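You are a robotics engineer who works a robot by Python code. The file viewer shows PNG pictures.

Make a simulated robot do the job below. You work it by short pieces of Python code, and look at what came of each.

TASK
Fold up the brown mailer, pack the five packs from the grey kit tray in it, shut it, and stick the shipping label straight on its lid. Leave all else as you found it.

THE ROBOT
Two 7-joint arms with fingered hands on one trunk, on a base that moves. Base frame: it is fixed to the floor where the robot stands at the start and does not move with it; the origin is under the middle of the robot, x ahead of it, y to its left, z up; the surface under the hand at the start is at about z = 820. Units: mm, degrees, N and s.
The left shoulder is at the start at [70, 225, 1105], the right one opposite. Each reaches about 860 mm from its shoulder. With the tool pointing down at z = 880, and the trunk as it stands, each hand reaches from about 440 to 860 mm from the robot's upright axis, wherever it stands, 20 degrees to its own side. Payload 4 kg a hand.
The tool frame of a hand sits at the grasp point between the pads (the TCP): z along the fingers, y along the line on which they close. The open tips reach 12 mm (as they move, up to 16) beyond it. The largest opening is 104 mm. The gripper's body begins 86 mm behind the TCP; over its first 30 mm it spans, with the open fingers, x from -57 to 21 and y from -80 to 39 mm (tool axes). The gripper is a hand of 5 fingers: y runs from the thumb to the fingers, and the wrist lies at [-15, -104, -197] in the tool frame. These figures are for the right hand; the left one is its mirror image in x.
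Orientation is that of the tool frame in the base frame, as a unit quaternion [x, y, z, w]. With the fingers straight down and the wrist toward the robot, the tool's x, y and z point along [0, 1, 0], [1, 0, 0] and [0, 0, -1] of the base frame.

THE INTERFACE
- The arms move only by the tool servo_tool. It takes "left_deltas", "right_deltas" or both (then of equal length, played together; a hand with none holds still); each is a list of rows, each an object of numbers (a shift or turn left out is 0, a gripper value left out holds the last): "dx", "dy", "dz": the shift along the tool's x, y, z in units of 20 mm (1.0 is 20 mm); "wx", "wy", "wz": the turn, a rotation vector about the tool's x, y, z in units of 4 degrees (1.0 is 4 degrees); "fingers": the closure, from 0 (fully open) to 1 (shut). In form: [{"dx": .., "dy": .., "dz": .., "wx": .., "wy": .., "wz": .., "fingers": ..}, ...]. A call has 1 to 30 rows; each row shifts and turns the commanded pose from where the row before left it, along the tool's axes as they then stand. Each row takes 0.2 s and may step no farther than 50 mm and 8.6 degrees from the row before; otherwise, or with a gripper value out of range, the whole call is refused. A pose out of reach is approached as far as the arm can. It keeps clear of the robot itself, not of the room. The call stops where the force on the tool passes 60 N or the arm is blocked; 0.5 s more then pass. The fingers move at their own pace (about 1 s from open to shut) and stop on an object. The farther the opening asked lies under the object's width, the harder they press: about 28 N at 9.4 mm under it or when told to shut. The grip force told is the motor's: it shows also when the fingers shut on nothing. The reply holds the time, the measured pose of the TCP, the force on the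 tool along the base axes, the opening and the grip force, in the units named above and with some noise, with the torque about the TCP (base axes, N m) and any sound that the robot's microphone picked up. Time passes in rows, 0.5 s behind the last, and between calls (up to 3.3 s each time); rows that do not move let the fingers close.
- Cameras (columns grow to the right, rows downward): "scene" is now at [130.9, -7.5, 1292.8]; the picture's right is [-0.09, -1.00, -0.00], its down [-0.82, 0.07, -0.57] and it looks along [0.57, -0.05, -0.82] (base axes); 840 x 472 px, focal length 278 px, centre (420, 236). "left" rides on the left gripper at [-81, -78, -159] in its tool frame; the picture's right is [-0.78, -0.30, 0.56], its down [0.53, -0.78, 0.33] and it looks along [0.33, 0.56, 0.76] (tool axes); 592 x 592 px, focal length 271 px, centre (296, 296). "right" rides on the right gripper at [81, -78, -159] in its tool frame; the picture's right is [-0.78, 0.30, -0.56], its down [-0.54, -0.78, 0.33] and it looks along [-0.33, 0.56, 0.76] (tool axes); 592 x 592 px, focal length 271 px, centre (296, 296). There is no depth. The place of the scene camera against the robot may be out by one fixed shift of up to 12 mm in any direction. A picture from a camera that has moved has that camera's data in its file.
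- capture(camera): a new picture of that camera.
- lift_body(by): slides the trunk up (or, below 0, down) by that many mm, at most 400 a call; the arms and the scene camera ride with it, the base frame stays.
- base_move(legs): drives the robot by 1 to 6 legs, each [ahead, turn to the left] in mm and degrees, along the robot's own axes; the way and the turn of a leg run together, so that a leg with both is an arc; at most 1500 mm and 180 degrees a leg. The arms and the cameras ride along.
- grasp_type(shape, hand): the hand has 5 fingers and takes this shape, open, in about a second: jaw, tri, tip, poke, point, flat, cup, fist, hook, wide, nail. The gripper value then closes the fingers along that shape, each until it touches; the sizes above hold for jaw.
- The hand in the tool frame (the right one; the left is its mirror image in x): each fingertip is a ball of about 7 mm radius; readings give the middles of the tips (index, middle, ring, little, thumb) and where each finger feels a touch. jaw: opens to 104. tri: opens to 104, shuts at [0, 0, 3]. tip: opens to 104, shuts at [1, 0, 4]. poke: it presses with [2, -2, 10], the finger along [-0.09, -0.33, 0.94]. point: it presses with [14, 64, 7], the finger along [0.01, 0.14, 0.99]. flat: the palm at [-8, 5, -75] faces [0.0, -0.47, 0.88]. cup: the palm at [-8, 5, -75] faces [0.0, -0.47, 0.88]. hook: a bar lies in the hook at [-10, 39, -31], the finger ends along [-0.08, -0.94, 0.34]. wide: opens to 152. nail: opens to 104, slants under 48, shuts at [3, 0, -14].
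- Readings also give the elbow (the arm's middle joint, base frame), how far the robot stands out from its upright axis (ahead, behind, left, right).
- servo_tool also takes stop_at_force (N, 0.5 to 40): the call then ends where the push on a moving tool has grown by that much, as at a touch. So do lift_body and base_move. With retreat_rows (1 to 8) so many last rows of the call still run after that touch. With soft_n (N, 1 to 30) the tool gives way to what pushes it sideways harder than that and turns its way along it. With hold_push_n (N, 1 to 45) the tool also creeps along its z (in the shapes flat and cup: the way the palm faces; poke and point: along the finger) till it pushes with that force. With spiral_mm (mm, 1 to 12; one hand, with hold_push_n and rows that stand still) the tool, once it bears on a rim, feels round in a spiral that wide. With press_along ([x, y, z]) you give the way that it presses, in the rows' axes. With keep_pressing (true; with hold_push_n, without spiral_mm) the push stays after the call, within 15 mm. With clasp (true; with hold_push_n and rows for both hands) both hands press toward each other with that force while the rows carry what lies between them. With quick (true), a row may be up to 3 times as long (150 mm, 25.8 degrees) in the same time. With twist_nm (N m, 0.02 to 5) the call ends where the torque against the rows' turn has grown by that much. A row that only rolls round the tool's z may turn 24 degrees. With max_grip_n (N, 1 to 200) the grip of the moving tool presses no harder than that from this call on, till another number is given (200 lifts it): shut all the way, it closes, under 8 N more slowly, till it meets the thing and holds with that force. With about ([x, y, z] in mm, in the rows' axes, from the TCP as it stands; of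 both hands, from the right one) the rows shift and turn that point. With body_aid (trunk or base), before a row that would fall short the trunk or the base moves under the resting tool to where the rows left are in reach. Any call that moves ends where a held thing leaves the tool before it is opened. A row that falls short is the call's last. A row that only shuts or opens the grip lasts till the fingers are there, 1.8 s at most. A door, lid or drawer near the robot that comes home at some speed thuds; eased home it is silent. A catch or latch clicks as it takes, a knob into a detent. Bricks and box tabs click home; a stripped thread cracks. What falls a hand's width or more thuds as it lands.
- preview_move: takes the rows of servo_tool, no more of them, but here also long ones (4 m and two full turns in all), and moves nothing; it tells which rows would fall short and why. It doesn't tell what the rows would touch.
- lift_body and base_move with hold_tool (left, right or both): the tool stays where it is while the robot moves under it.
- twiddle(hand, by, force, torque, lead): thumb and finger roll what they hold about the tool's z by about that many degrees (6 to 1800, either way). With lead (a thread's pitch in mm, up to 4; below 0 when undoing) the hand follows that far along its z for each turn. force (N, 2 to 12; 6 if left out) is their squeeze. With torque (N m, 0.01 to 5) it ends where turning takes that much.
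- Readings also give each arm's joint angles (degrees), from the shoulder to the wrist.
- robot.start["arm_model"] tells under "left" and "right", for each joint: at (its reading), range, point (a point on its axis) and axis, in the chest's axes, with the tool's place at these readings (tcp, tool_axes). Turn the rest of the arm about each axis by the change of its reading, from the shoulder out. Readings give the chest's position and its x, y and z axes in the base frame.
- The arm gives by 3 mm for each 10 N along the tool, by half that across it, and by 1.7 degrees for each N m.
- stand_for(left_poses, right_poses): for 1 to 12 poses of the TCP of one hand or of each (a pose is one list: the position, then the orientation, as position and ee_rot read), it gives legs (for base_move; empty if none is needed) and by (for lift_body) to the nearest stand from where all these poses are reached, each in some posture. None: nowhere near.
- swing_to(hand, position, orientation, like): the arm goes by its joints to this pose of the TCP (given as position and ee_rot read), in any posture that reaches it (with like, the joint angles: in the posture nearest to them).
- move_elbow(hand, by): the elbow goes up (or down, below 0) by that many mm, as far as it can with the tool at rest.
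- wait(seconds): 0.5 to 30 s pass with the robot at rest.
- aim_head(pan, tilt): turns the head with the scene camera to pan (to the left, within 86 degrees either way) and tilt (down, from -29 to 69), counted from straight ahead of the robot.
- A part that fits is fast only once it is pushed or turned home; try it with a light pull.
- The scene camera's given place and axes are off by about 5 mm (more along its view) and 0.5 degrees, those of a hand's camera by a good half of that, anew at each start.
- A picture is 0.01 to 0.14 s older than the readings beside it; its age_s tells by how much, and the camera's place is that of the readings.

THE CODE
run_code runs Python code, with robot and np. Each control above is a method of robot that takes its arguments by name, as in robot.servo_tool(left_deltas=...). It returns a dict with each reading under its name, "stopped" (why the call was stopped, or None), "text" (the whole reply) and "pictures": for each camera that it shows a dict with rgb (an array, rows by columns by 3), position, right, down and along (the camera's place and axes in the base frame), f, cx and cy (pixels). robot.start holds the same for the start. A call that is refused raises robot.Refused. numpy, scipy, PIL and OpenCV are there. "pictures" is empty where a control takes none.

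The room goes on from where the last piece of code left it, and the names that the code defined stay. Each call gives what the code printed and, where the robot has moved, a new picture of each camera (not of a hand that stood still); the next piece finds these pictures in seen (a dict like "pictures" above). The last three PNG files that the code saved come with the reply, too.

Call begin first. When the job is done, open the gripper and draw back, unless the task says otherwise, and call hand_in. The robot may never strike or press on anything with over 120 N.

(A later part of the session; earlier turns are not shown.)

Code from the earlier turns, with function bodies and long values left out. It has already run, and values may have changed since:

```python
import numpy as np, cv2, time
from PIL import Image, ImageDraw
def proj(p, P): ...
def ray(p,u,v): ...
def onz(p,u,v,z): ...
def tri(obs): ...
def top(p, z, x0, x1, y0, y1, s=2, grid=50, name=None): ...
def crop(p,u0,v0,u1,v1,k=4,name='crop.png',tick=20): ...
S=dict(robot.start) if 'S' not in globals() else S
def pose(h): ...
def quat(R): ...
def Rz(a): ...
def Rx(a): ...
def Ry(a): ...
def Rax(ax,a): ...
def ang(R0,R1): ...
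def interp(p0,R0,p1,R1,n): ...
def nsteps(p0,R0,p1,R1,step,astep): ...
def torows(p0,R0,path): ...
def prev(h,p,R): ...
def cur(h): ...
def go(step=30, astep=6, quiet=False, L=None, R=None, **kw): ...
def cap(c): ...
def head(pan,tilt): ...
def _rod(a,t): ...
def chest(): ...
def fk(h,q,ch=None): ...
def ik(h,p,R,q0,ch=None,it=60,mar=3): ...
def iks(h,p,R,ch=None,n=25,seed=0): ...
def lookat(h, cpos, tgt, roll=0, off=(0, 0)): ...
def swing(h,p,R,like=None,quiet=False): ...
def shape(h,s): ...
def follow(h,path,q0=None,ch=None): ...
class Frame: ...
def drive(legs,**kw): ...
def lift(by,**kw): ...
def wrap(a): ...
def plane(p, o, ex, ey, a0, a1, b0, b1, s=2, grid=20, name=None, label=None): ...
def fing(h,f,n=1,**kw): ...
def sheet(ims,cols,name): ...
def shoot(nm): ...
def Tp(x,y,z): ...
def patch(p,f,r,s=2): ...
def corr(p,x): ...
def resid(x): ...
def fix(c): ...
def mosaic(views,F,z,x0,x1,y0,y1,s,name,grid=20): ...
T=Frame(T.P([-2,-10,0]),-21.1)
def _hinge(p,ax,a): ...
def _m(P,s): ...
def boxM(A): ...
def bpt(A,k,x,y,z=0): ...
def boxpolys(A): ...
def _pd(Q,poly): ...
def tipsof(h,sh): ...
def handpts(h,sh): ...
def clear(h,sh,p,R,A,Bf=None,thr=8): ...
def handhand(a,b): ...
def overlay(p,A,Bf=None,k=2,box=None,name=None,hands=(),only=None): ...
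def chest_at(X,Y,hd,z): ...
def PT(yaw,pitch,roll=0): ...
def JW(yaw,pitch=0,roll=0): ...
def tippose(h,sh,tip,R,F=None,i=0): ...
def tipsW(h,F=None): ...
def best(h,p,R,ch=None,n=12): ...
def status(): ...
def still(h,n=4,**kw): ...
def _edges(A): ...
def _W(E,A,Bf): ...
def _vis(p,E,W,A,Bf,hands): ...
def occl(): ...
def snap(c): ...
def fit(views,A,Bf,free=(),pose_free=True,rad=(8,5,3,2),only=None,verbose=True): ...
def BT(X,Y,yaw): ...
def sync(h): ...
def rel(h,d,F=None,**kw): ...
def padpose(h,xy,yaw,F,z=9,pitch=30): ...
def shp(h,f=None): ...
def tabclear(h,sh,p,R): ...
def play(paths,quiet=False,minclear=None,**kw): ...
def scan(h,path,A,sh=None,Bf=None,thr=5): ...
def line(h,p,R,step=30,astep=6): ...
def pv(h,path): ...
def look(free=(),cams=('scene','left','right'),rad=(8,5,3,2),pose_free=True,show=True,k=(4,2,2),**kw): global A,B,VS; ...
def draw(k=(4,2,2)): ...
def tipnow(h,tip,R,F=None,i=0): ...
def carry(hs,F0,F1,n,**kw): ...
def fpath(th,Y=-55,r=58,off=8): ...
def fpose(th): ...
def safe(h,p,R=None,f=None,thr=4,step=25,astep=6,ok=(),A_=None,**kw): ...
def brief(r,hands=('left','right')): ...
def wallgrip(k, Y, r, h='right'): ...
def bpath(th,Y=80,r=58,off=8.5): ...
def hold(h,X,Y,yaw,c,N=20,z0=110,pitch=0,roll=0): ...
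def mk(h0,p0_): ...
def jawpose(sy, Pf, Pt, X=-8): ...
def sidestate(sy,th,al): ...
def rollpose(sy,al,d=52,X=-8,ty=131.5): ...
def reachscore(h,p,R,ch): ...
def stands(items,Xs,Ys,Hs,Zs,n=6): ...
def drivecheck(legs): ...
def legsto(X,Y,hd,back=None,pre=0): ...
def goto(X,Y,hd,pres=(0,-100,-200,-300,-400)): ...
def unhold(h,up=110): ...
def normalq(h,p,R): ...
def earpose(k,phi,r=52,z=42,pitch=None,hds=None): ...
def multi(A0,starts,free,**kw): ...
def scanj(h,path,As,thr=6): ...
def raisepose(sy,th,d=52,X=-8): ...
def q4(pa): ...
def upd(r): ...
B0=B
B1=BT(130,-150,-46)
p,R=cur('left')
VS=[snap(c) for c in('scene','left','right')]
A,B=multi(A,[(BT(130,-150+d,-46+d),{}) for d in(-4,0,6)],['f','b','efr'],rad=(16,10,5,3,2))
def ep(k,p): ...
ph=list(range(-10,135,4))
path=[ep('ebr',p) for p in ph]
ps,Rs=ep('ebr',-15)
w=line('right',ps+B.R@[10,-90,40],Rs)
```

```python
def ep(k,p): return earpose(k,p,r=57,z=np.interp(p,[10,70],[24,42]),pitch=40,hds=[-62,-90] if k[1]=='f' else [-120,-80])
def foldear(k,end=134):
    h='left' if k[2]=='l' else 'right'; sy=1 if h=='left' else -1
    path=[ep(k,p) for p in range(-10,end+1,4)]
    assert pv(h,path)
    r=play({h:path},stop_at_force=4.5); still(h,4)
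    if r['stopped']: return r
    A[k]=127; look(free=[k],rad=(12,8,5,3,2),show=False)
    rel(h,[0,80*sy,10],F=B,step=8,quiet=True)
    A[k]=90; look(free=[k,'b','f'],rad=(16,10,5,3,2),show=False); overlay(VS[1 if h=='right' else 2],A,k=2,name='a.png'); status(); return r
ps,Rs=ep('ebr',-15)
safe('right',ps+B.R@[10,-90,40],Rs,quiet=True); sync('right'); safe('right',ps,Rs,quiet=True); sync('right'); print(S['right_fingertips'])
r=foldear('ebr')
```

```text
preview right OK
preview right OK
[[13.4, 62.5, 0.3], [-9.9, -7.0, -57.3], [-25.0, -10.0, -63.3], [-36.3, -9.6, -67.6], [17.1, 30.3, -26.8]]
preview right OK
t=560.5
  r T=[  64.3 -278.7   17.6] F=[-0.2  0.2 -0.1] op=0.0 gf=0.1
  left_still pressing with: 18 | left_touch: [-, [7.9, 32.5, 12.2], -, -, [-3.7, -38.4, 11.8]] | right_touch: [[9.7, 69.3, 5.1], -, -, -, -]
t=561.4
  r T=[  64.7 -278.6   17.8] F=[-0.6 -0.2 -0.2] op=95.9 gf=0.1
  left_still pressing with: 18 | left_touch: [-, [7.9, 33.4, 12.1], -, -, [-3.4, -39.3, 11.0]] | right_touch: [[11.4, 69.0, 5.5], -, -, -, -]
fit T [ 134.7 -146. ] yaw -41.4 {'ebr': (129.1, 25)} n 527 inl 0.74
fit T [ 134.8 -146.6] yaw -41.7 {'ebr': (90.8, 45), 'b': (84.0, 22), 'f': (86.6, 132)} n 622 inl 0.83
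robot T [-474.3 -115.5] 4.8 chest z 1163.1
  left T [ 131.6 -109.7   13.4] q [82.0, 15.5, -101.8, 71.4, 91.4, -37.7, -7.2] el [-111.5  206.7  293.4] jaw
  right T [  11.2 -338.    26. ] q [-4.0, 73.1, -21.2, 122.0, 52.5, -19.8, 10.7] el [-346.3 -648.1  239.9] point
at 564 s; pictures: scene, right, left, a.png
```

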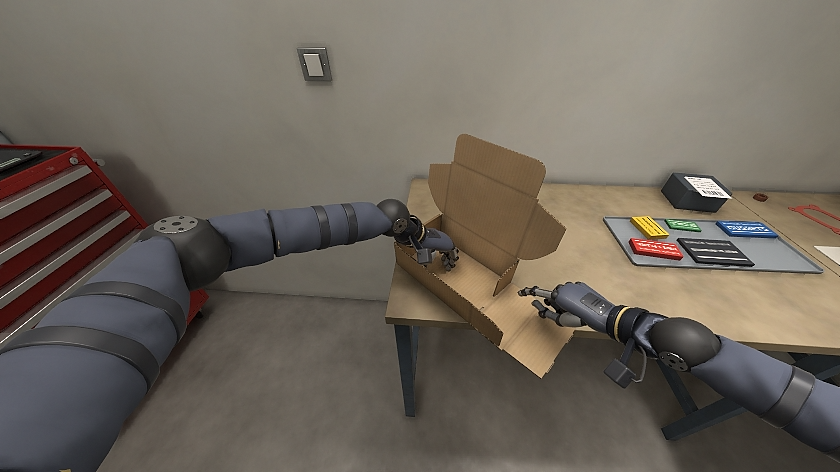

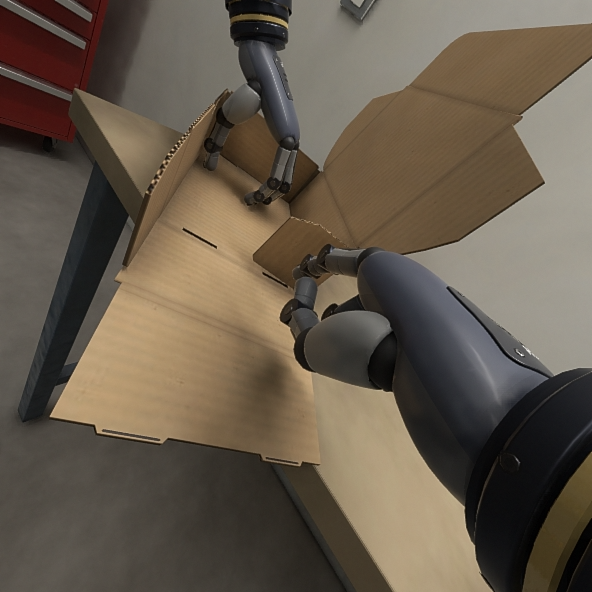

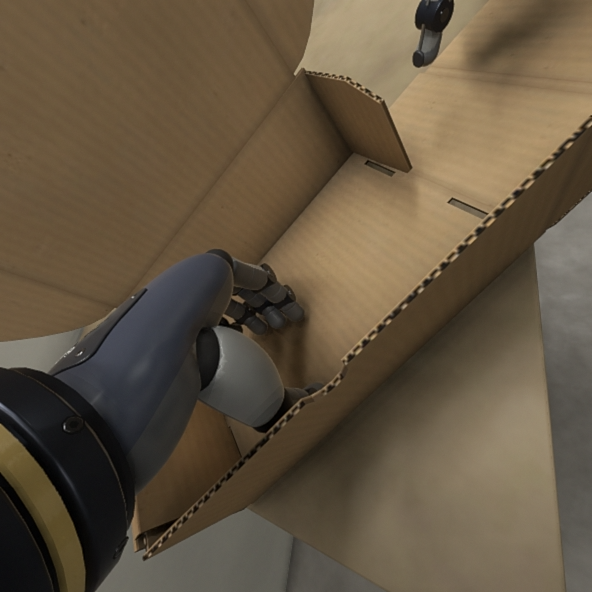

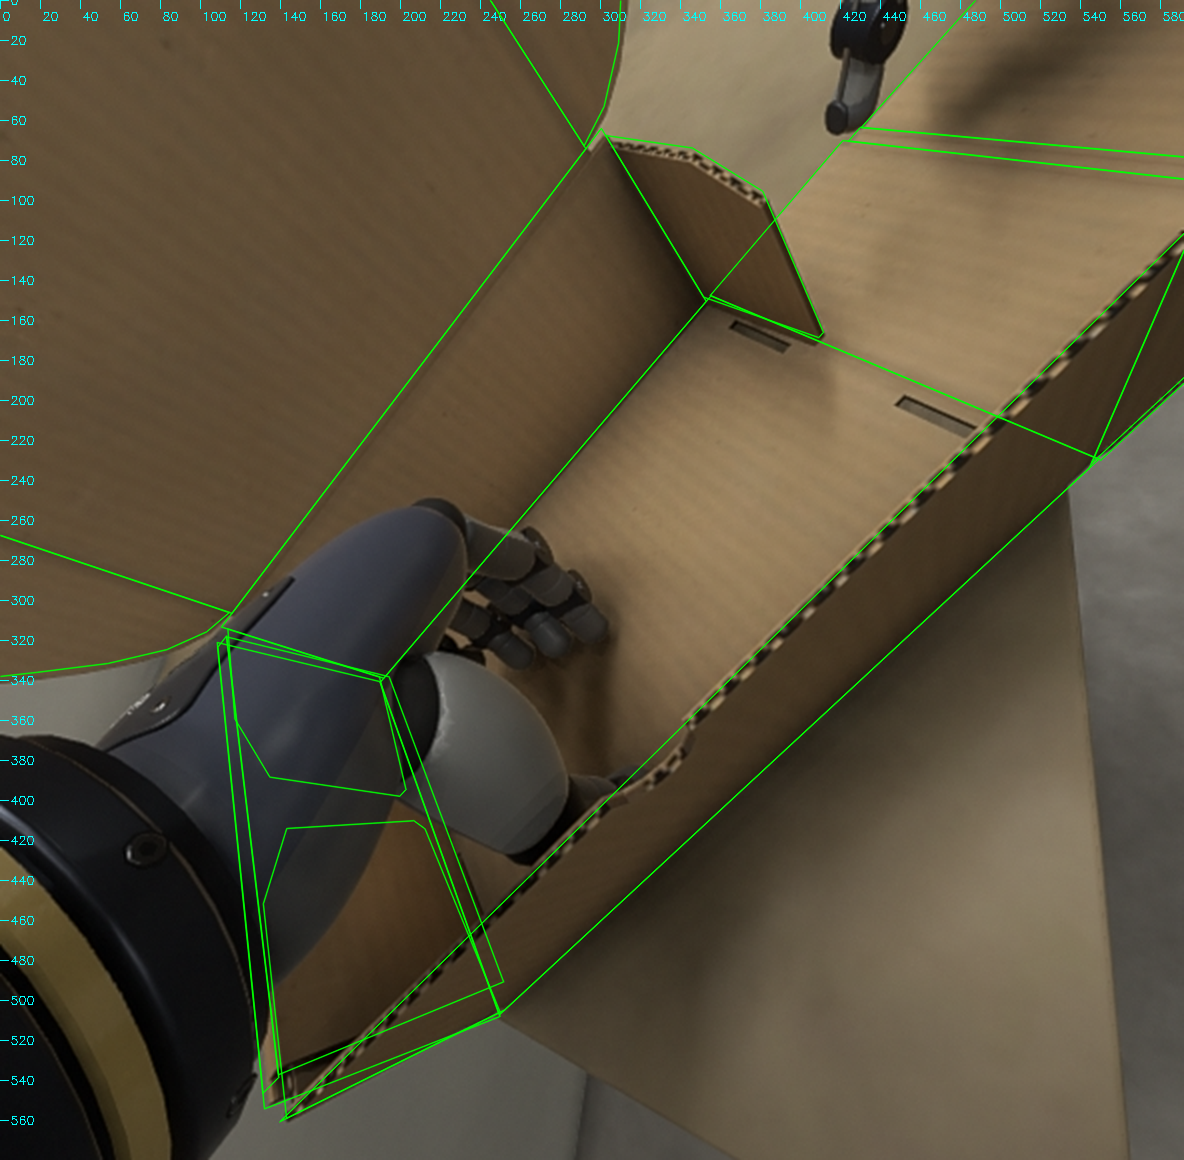

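```python
def ep(k,p): return earpose(k,p,r=57,z=np.interp(p,[10,70],[24,42]),pitch=40,hds=[-72,-90] if k[1]=='f' else [-120,-80])
ph=list(range(-10,135,4)); path=[ep('efr',p) for p in ph]
w=scan('right',path,[dict(A,efr=max(p,0)) for p in ph],'point',thr=8); print(w, min(handhand(('right','point',*p),('left',shp('left'),*pose('left'))) for p in path))
ps,Rs=ep('efr',-14)
w1=line('right',cur('right')[0]+[0,0,70],None); ok=pv('right',w1+interp(*w1[-1],ps+[0,0,80],Rs,5)+[(ps,Rs)]+path[::2])
if ok and all(v[1]>2 for k,v in w.items() if k!='efr'):
    safe('right',w1[-1][0],quiet=True); safe('right',ps+[0,0,80],Rs,quiet=True); sync('right'); safe('right',ps,Rs,quiet=True,thr=3); sync('right')
    r=foldear('efr',130)
```

```text
{'efr': ('index2', -1, 3)} (89, 'indexT', 'index1')
preview right right hand would fall short: row 6, 7, 8, 9 (row 6: joint 4 at its end (1 is at the shoulder); short by 4.0 mm and 0.0 degrees; another posture of the arm reaches the last pose; with body_aid the robot looks for a place from which the rows are in reach)
at 564 s; pictures: scene
```

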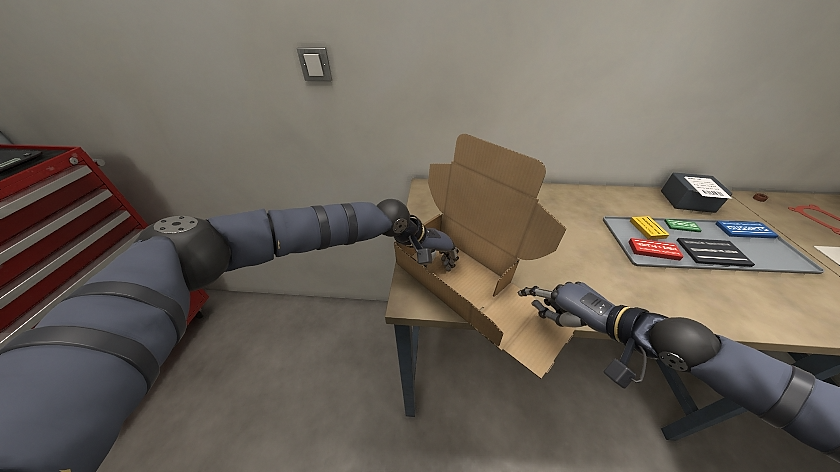

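```python
wa=ps+B.R@[0,-55,15]
w1=line('right',wa,Rs); print(scan('right',w1,A,'point'))
if pv('right',w1+[(ps,Rs)]+path[::2]):
    safe('right',wa,Rs,quiet=True); sync('right'); safe('right',ps,Rs,quiet=True,thr=3); sync('right'); status()
    r=foldear('efr',130)
```

```text
{}
preview right right hand would fall short: row 6, 7 (row 6: joint 4 at its end (1 is at the shoulder); short by 24.0 mm and 1.0 degrees; another posture of the arm reaches the last pose; with body_aid the robot looks for a place from which the rows are in reach)
at 564 s; pictures: scene
```

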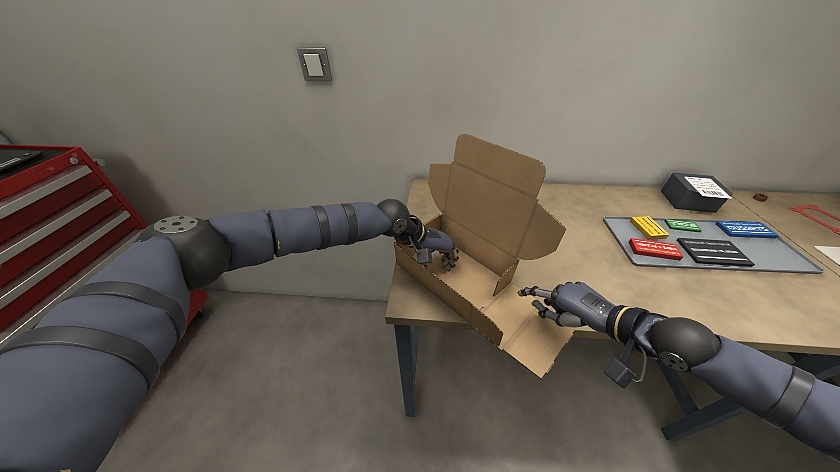

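```python
drive([[0,-14]],hold_tool='both'); still('left',6,hold_push_n=18,keep_pressing=True); sync('right'); status()
look(free=['f','b','ebr'],show=False)
path=[ep('efr',p) for p in ph]; ps,Rs=ep('efr',-14); wa=ps+B.R@[0,-50,10]
w1=line('right',wa,Rs); print(scan('right',w1,A,'point'))
if pv('right',w1+[(ps,Rs)]+path[::2]):
    safe('right',wa,Rs,quiet=True); sync('right'); safe('right',ps,Rs,quiet=True,thr=3); sync('right'); status()
    r=foldear('efr',130)
```

```text
drive None [-93.0, 598.0, -30.7]
t=568.5
  l T=[ 131.8 -118.2   12.6] F=[ 1.5 -5.8 17.9] op=49.4 gf=0.5
  left_still pressing with: 18 | left_touch: [[-10.1, 36.1, 11.5], [9.2, 34.2, 10.9], -, -, [-5.9, -27.0, 11.1]]
robot T [-472.1 -114. ] -9.5 chest z 1166.2
  left T [ 131.8 -118.1   12.6] q [84.0, 37.0, -105.5, 87.8, 81.2, -33.2, 7.3] el [-66.3 227.8 309.9] jaw
  right T [  11.1 -340.6   26.9] q [24.0, 50.8, -39.8, 113.1, 60.4, -37.0, -7.6] el [-380.2 -610.6  152.2] point
fit T [ 134.9 -148.9] yaw -41.9 {'f': (85.5, 112), 'b': (84.7, 21), 'ebr': (90.5, 48)} n 611 inl 0.81
{}
preview right OK
preview right OK
preview right OK
robot T [-472.1 -114. ] -9.5 chest z 1166.2
  left T [ 131.7 -117.9   12.6] q [84.0, 37.0, -105.5, 87.8, 81.2, -33.2, 7.3] el [-66.3 227.8 309.9] jaw
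  right T [ -98.7 -251.7   -0.7] q [-3.0, 38.8, -34.6, 134.2, 16.5, -47.3, 15.7] el [-470.8 -546.4   79.5] point
preview right OK
t=581.3
  r T=[  21.5 -251.9   17.2] F=[ 0.1 -0.6 -0.3] op=96.3 gf=0.1
  left_still pressing with: 18 | left_touch: [[-10.0, 36.2, 9.9], [8.9, 33.9, 11.2], -, -, [-5.8, -26.7, 10.8]] | right_touch: [[17.1, 67.2, 5.7], -, -, -, -]
t=582.1
  r T=[  21.5 -252.    17. ] F=[-0.1 -1.1 -0.3] op=96.3 gf=0.0
  left_still pressing with: 18 | left_touch: [[-10.2, 36.0, 11.3], [9.5, 33.9, 11.0], -, -, [-5.6, -28.0, 10.8]] | right_touch: [[18.9, 67.7, 4.7], -, -, -, -]
fit T [ 134.6 -149. ] yaw -41.7 {'efr': (129.4, 39)} n 489 inl 0.8
fit T [ 134.4 -148.8] yaw -41.8 {'efr': (89.3, 44), 'b': (84.3, 28), 'f': (87.1, 124)} n 583 inl 0.87
robot T [-472.2 -114. ] -9.5 chest z 1166.2
  left T [ 132.5 -118.3   12.6] q [84.0, 37.0, -105.5, 87.8, 81.2, -33.2, 7.3] el [-64.2 227.5 311.3] jaw
  right T [ -32.2 -308.8   26. ] q [24.1, 54.4, -43.7, 117.8, 69.6, -35.5, -16.8] el [-391.7 -623.9  165.3] point
at 585 s; pictures: scene, right, left, a.png
```

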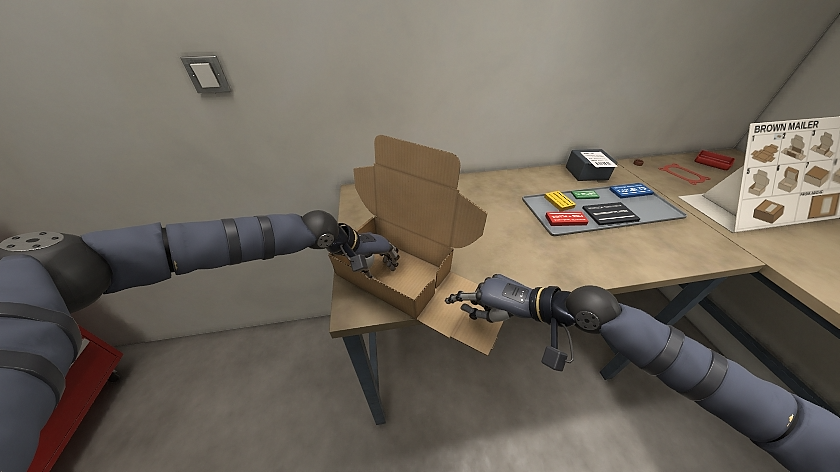

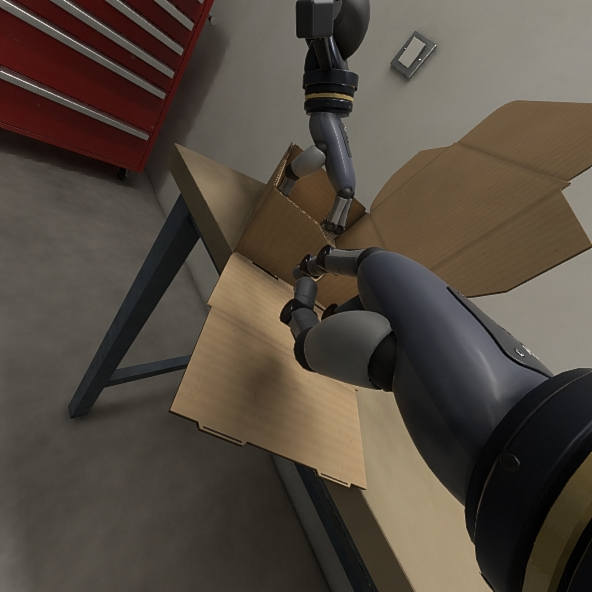

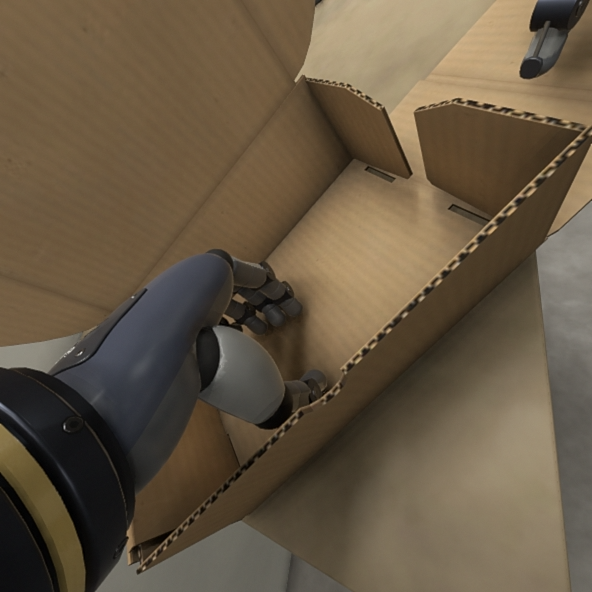

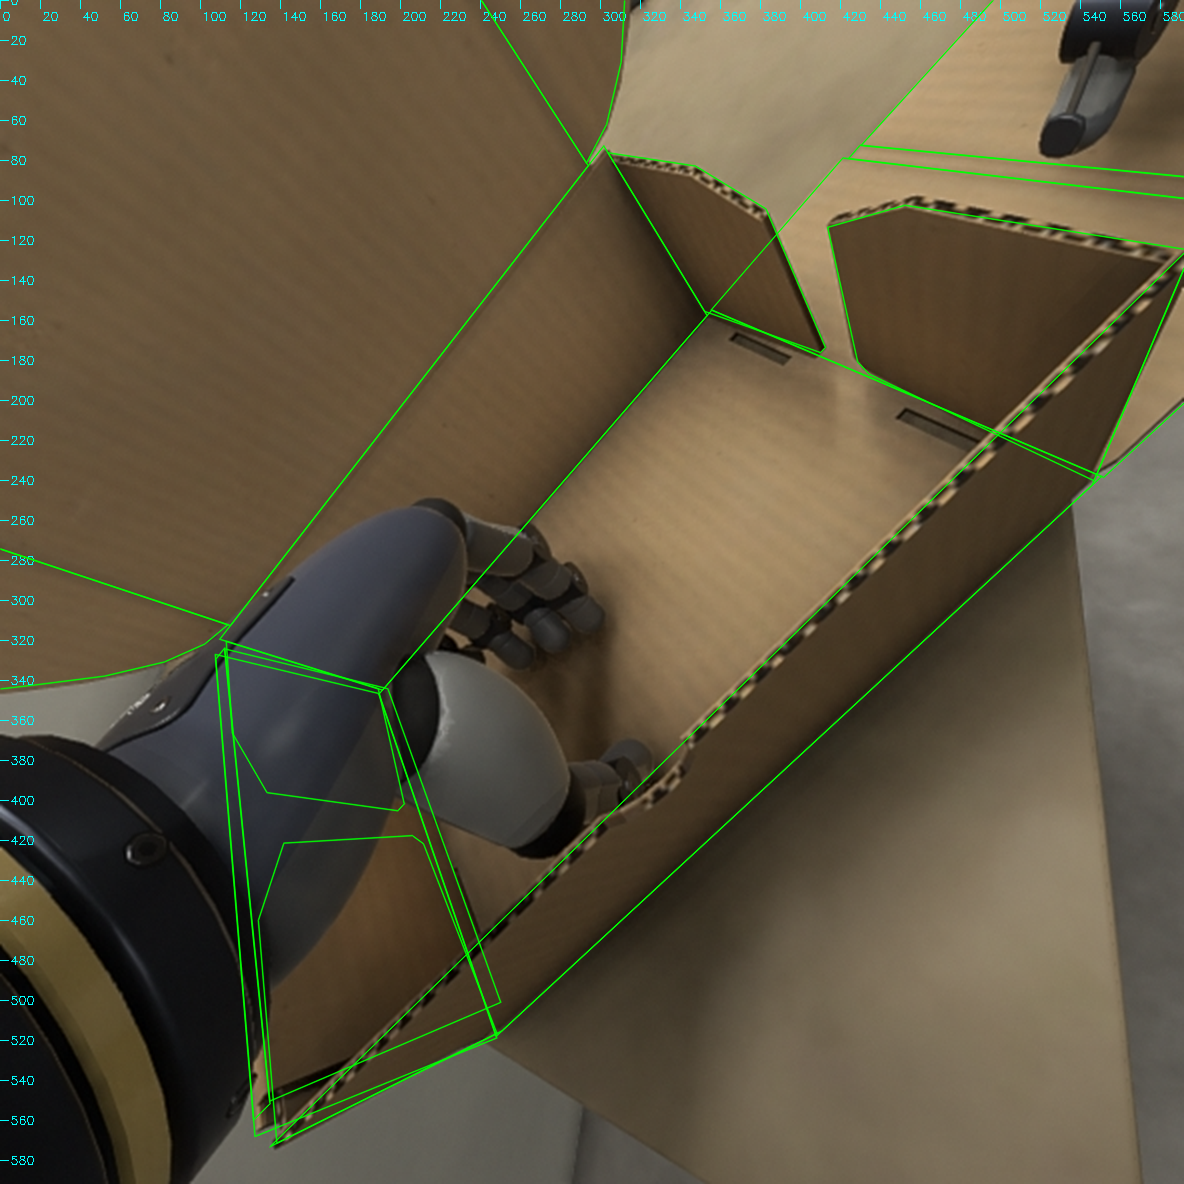

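```python
safe('right',B.P([-8,-380,80]),B.M(JW(90,50))); shape('right','jaw')
ths=list(range(-10,91,5)); p1=[raisepose(-1,t,X=np.interp(t,[30,90],[-22,-8])) for t in ths]; als=list(range(5,181,5)); p2=[rollpose(-1,a) for a in als]
print(scanj('right',p1,[dict(A,**sidestate(-1,max(t,0),0)) for t in ths],thr=15)); print(scanj('right',p2,[dict(A,**sidestate(-1,90,a)) for a in als]))
ps,Rs,c=p1[0]; pre=ps+B.R@[0,-50,0]; print(clear('right',c,ps,Rs,A,thr=30))
w1=line('right',pre+[0,0,100],Rs)
print(scan('right',w1+interp(pre+[0,0,100],Rs,pre,Rs,5),A,c))
pv('right',w1+[(pre,Rs),(ps,Rs)]+p1[::3]+p2[::3]); status()
```

```text
preview right OK
t=586.6
  r T=[-127.5 -427.7   82.2] F=[-0.5  0.1 -0.9] op=96.3 gf=0.1
  left_still pressing with: 18 | left_touch: [[-10.2, 36.7, 10.8], [8.5, 33.8, 11.1], -, -, [-6.0, -27.7, 11.7]]
right jaw None [[7.2, 56.8, 2.8], [-11.1, 50.3, 4.1], [-27.3, 48.9, 2.0], [-43.8, 47.3, -13.4], [1.3, -55.1, 2.9]]
({'ir': ('index2', -8, 3)}, (123, 'middleT', 'palm'))
({'ir': ('middleT', -3, 10), 'sr': ('thumbT', 1, 11), 'efr': ('thumbT', 3, 17), 'rr': ('thumb2', 3, 26), 'ebr': ('middleT', 4, 35)}, (39, 'middle1', 'palm'))
[('ir', 'middle2', 6), ('table', 'littleT', 29)]
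{}
preview right OK
robot T [-472.2 -114. ] -9.5 chest z 1164.7
  left T [ 132.5 -118.3   12.6] q [84.1, 37.0, -105.5, 87.9, 81.2, -33.3, 7.4] el [-63.8 230.  310.6] jaw
  right T [-127.1 -426.9   82. ] q [-31.1, 52.9, 14.0, 115.7, 141.8, -45.1, -93.0] el [-567.5 -597.7  167.4] jaw
at 588 s; pictures: scene, right
```

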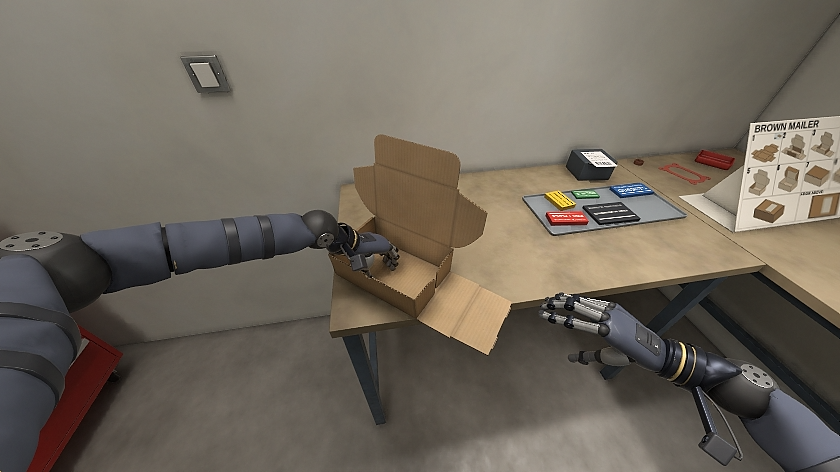

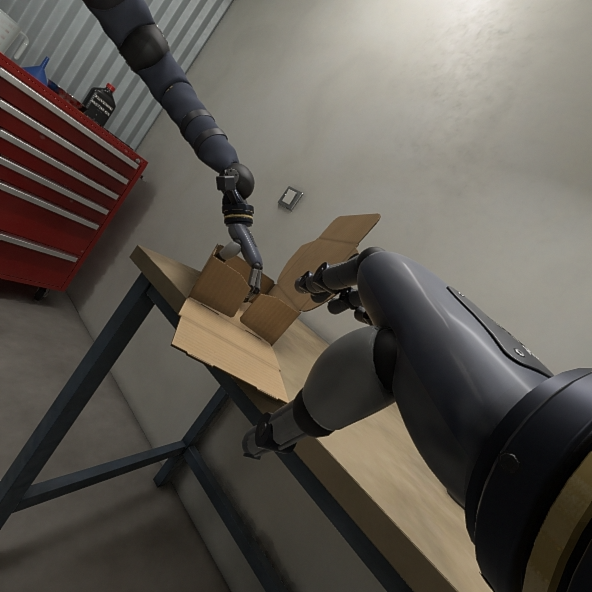

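```python
safe('right',pre+[0,0,100],Rs,f=c,quiet=True); safe('right',pre,Rs,quiet=True); sync('right'); safe('right',ps,Rs,thr=2,quiet=True)
r=play({'right':p1[1:]},stop_at_force=6); still('right',3)
A.update(sidestate(-1,85,10)); look(free=['sr','ir','b'],rad=(16,10,5,3,2),show=False); overlay(VS[1],A,k=2,name='a.png')
if not r['stopped']:
    r=play({'right':q4([rollpose(-1,a) for a in range(5,141,5)])},stop_at_force=8); still('right',3); print(tipsW('right',B))
    A.update(sidestate(-1,90,135)); look(free=['sr','ir','b'],rad=(16,10,5,3,2),show=False,pose_free=False); overlay(VS[1],A,k=2,name='b.png')
```

```text
preview right OK
preview right OK
preview right OK
t=603.8
  r T=[  33.1 -249.2   88.9] F=[-0.7 -0.3  0.3] op=70.8 gf=0.1
  left_still pressing with: 18 | left_touch: [[-9.9, 36.3, 11.7], [10.1, 34.3, 11.3], -, -, [-5.8, -28.3, 11.3]] | right_touch: [-, [-6.7, 42.1, 12.1], -, -, -]
t=604.5
  r T=[  33.1 -249.4   89.1] F=[-0.7 -0.7 -0.1] op=70.8 gf=0.0
  left_still pressing with: 18 | left_touch: [[-10.1, 35.9, 10.9], [8.5, 33.4, 11.4], -, -, [-5.1, -27.5, 11.3]] | right_touch: [-, [-6.6, 41.6, 11.6], -, -, -]
fit T [ 134.4 -148. ] yaw -42.0 {'sr': (86.6, 29), 'ir': (4.8, 42), 'b': (84.6, 20)} n 471 inl 0.75
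t=610.6
  r T=[  58.3 -220.    50. ] F=[ 0.  -2.2  3.8] op=38.4 gf=3.2
  left_still pressing with: 18 | left_touch: [[-9.4, 34.9, 10.9], [9.3, 32.9, 11.3], -, -, [-6.1, -28.5, 11.4]] | right_touch: [[6.4, 21.5, 7.0], -, [-27.6, 19.3, 3.7], -, [0.9, -18.9, 2.5]]
t=611.4
  r T=[  58.7 -220.5   49.8] F=[ 0.3 -1.1  3.5] op=38.1 gf=0.2
  left_still pressing with: 18 | left_touch: [[-10.0, 35.6, 11.5], [9.6, 33.6, 11.1], -, -, [-6.8, -28.7, 10.6]] | right_touch: [[6.3, 22.7, 6.9], -, -, -, [-0.3, -19.2, 4.0]]
[[ -13.8  -78.1   48.1]
 [   3.9  -77.2   48.2]
 [  19.4  -80.4   51.4]
 [  35.3  -81.7   63.9]
 [  -8.1 -130.3   44.7]]
fit T [ 134.4 -148. ] yaw -42.0 {'sr': (90.1, 20), 'ir': (69.6, 23), 'b': (86.7, 10)} n 388 inl 0.8
at 611 s; pictures: scene, right, a.png, b.png
```

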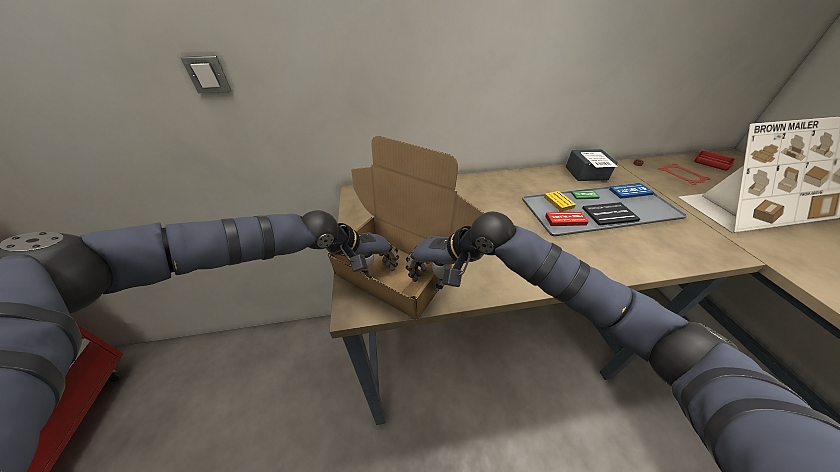

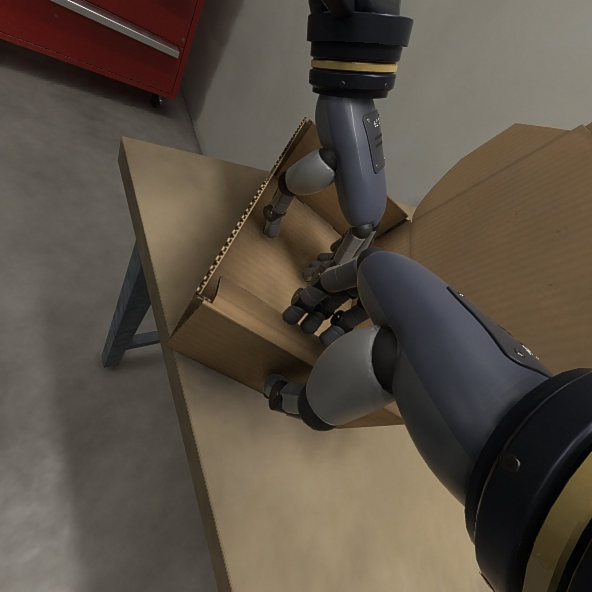

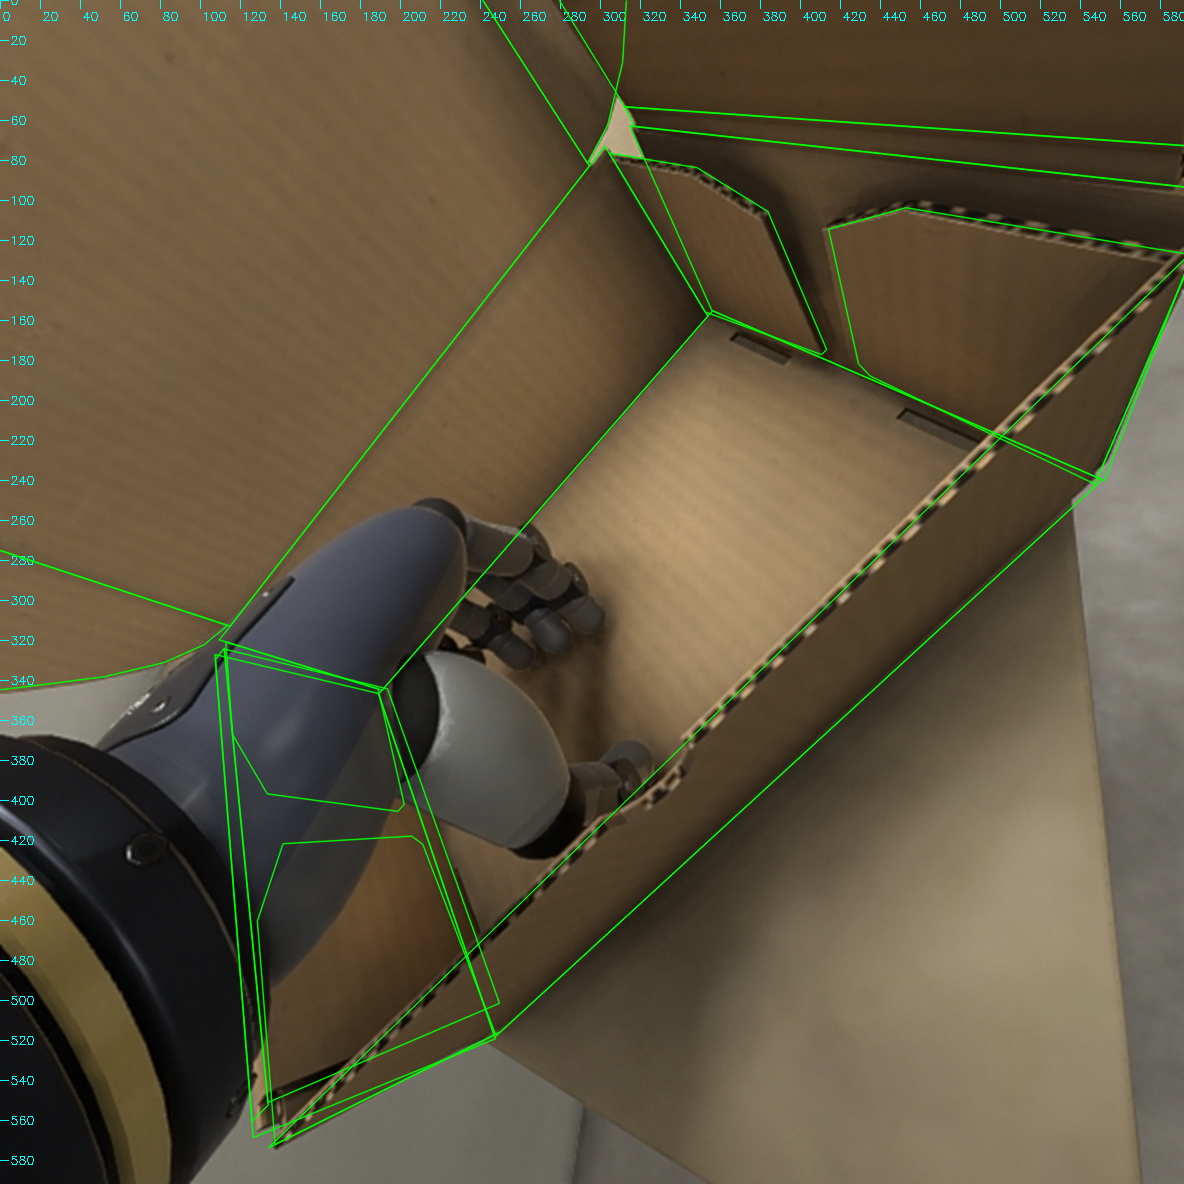

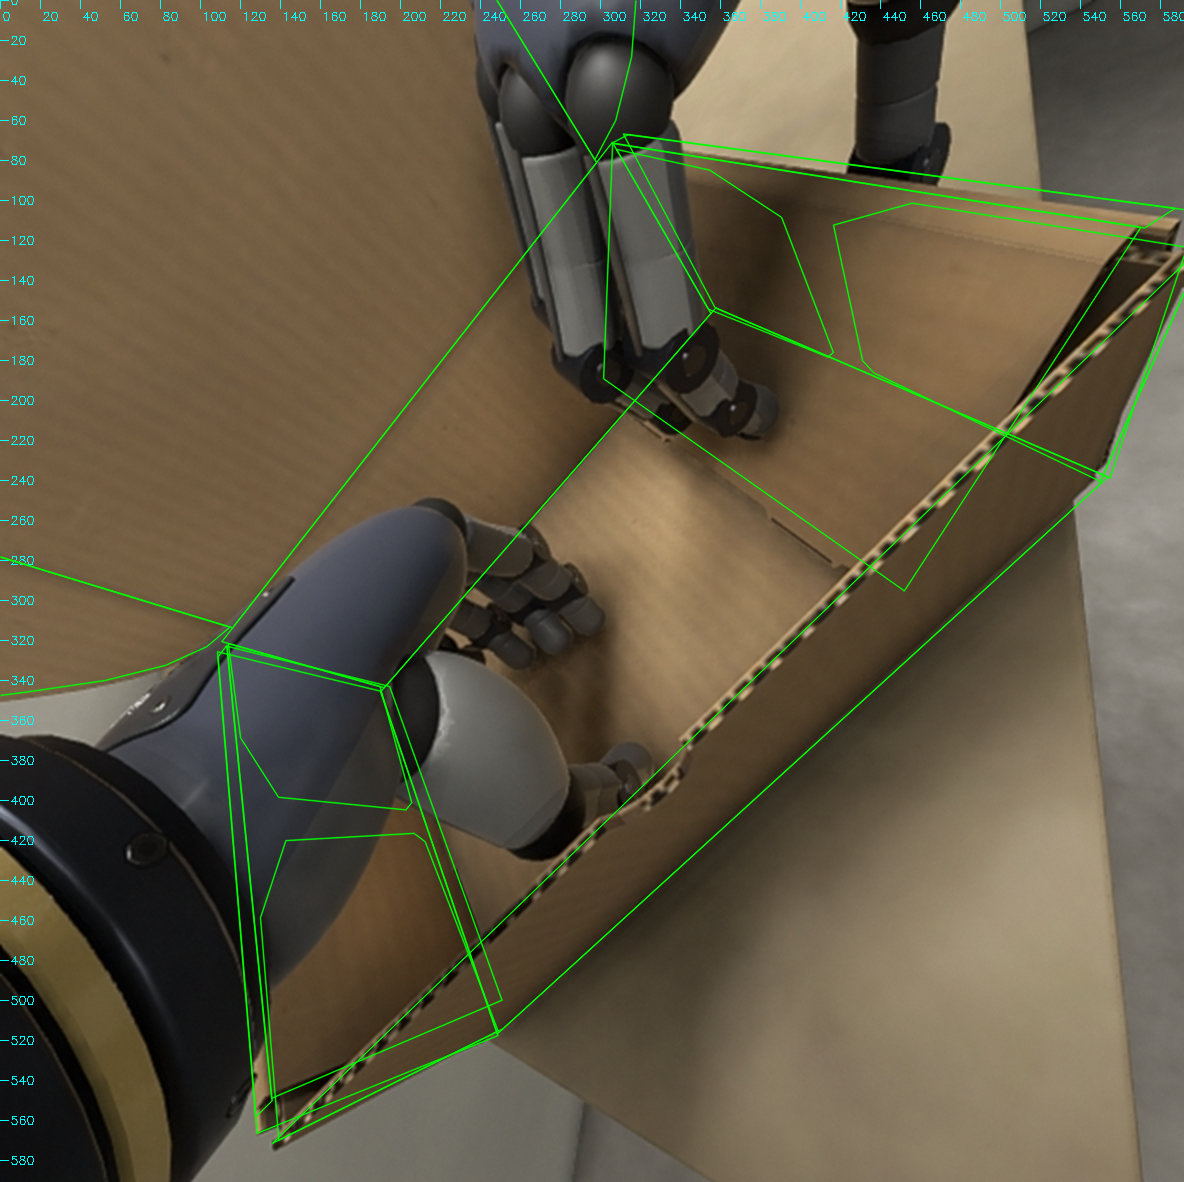

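```python
r=play({'right':q4([rollpose(-1,a) for a in range(145,181,5)])},stop_at_force=14); still('right',3)
r=fing('right',1.0,n=3); print(tipsW('right',B))
p=snap('left'); a1=crop(p,270,40,592,330,2.4,None)
r=fing('right',0.6,n=3); still('right',3,quiet=True)
p=snap('left'); a2=crop(p,270,40,592,330,2.4,None); sheet([a1,a2],2,'a.png')
```

```text
t=613.5
  r T=[  51.5 -228.2   35.2] F=[2.1 3.8 8.1] op=26.6 gf=16.8
  left_still pressing with: 18 | left_touch: [[-9.8, 34.7, 11.1], [8.6, 33.0, 10.8], -, -, [-5.6, -28.6, 11.4]] | right_touch: [[5.8, 16.0, 5.1], [-10.4, 15.9, 5.6], [-27.7, 15.3, 2.1], -, [0.0, -9.5, 0.8]]
t=614.7
  r T=[  51.4 -228.3   35.4] F=[2.1 2.9 8.5] op=24.1 gf=25.8
  left_still pressing with: 18 | left_touch: [[-10.1, 36.2, 10.8], [9.1, 32.7, 11.8], -, -, [-6.3, -27.3, 11.2]] | right_touch: [[6.5, 15.0, 4.8], [-11.4, 15.8, 5.2], [-26.9, 15.0, 2.3], -, [-0.2, -9.0, 0.3]]
t=615.4
  r T=[  51.4 -228.5   35.4] F=[2.1 3.  8.4] op=22.5 gf=29.0
  left_still pressing with: 18 | left_touch: [[-10.6, 34.9, 10.5], [9.8, 32.9, 11.4], -, -, [-6.0, -27.6, 11.0]] | right_touch: [[6.5, 15.1, 5.2], [-11.7, 15.0, 5.0], [-28.0, 14.2, 1.2], -, [-0.1, -9.0, 0.9]]
[[ -14.9  -96.2   32.2]
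 [   2.8  -95.5   32.1]
 [  20.5  -96.6   35. ]
 [  35.4  -96.3   47.1]
 [  -8.  -128.3   33.8]]
t=618.1
  r T=[  51.4 -228.    36. ] F=[-1.1 -0.4  0.4] op=41.5 gf=0.0
  left_still pressing with: 18 | left_touch: [[-10.0, 35.1, 10.8], [8.7, 33.0, 10.9], -, -, [-6.0, -29.0, 10.8]]
at 619 s; pictures: scene, right, a.png
```

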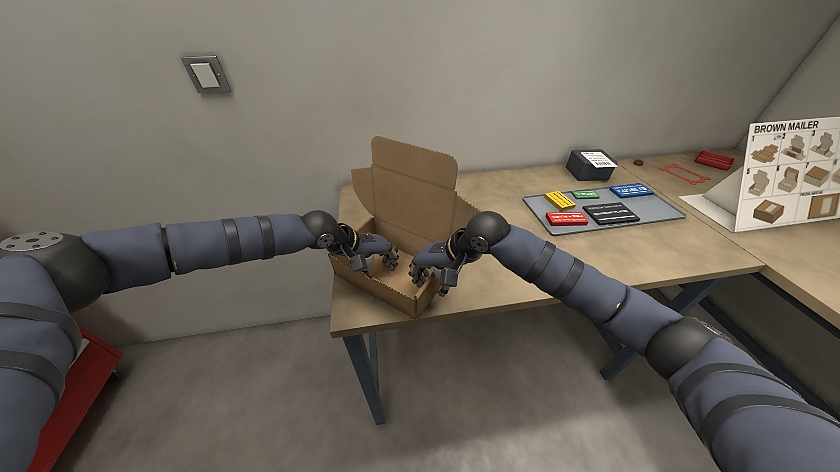

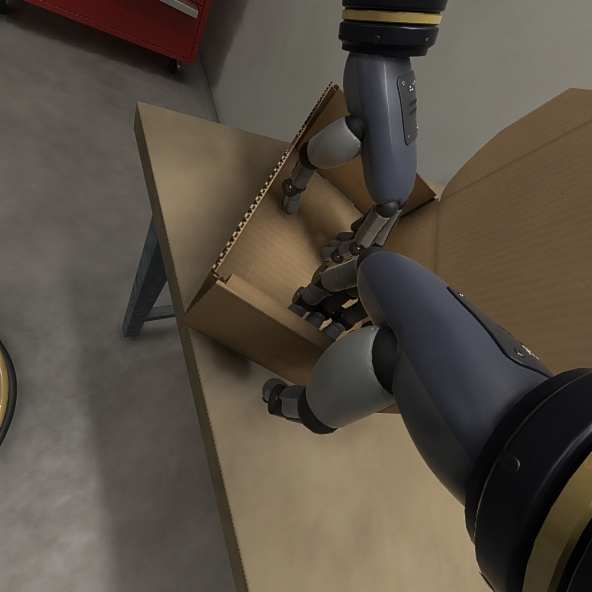

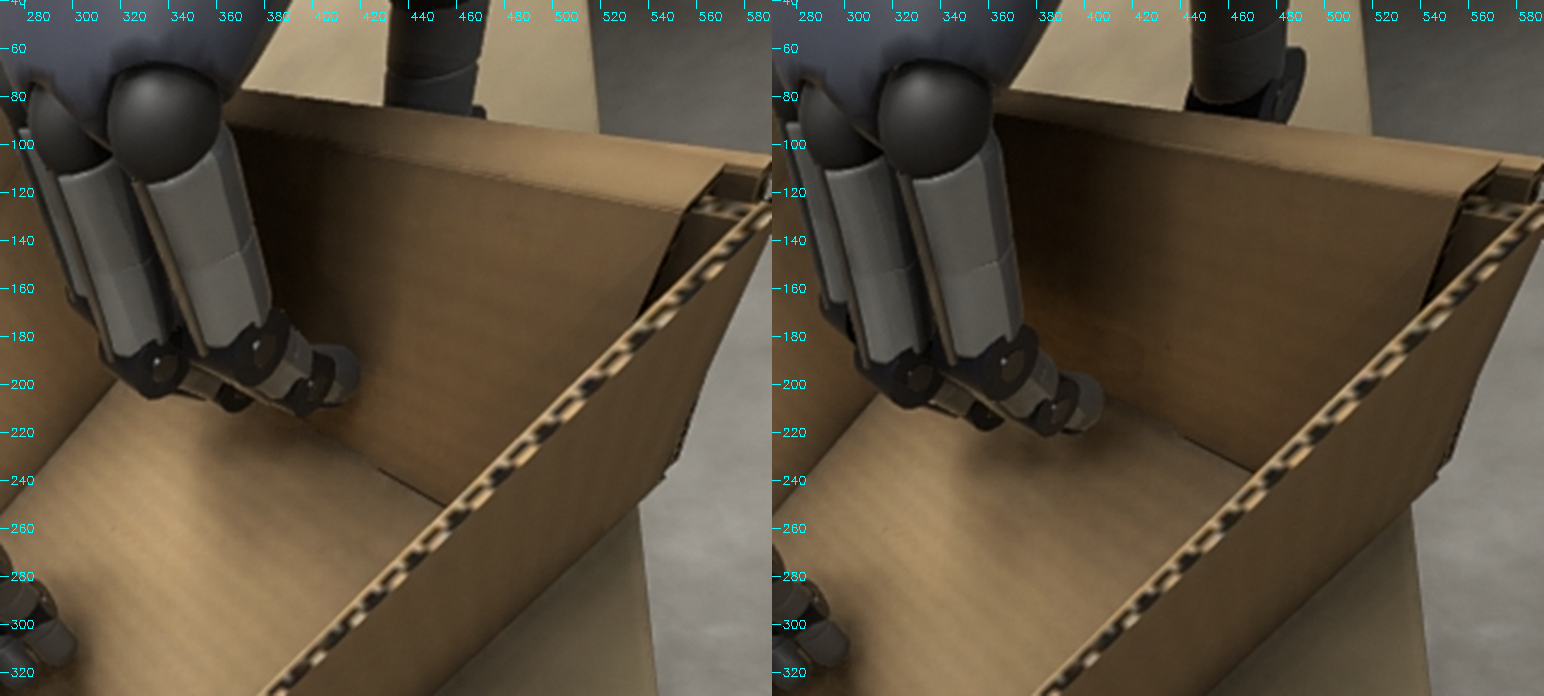

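```python
A.update(sidestate(-1,90,179)); p=snap('left')
a=overlay(p,A,k=4,box=(300,40,592,300),only=['ir','sr','rr']); pc=B.cam(p)
for sx in(1,-1):
    uv=(proj(pc,np.array([[sx*25,-114,2],[sx*58,-114,2],[sx*58,-119,2],[sx*25,-119,2]]))-[300,40])*4; cv2.polylines(a,[np.int32(uv)],True,(255,0,0),1)
Image.fromarray(a).save('a.png')
print(B.ip(onz(p,443,222.5,823.1)),B.ip(onz(p,470,236,823.1)),B.ip(onz(p,428,236,823.1)))
```

```text
[ -28.6 -103.7    1.8] [ -47.7 -104.     1.8] [-27.8 -91.8   1.8]
at 619 s; pictures: a.png
```

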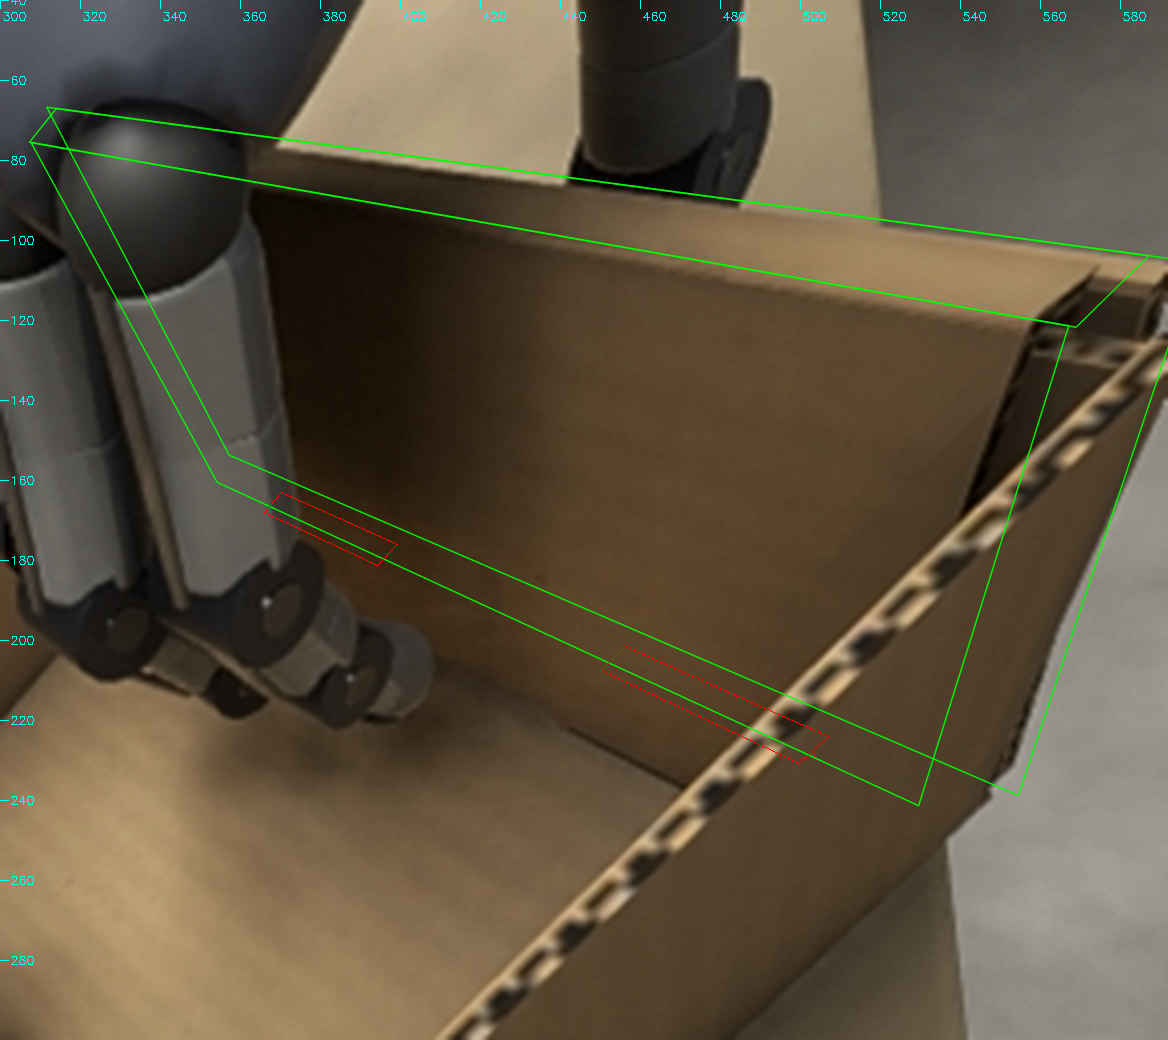

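```python
status()
import inspect
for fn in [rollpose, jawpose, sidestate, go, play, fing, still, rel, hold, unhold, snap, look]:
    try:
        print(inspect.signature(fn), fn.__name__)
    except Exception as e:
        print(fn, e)
print(A)
print(B.p if hasattr(B,'p') else B.__dict__)
pl=snap('left'); ps=snap('scene'); pr=snap('right')
from PIL import Image
Image.fromarray(pl['rgb']).resize((1184,1184),Image.LANCZOS).save('a.png')
Image.fromarray(ps['rgb']).resize((1680,944),Image.LANCZOS).save('b.png')
Image.fromarray(pr['rgb']).resize((1184,1184),Image.LANCZOS).save('c.png')
```

```text
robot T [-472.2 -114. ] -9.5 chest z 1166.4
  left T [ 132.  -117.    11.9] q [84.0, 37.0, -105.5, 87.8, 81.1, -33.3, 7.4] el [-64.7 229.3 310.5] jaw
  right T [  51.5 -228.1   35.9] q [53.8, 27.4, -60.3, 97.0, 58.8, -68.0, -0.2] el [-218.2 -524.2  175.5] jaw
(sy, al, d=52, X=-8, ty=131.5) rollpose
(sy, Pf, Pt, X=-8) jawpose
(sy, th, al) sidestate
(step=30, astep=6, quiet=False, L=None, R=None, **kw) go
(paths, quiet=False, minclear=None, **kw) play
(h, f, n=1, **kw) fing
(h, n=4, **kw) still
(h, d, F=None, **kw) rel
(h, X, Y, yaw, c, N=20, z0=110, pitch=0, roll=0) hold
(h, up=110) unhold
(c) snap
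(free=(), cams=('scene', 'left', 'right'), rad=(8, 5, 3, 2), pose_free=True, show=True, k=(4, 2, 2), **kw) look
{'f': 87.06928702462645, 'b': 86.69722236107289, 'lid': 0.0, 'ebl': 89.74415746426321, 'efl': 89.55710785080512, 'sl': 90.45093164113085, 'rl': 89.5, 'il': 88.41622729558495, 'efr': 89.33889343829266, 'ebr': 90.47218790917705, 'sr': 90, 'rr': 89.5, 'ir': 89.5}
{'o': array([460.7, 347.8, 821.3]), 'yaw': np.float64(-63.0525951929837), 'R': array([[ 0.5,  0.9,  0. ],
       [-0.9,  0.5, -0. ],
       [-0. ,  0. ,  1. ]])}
at 619 s; pictures: a.png, b.png, c.png
```

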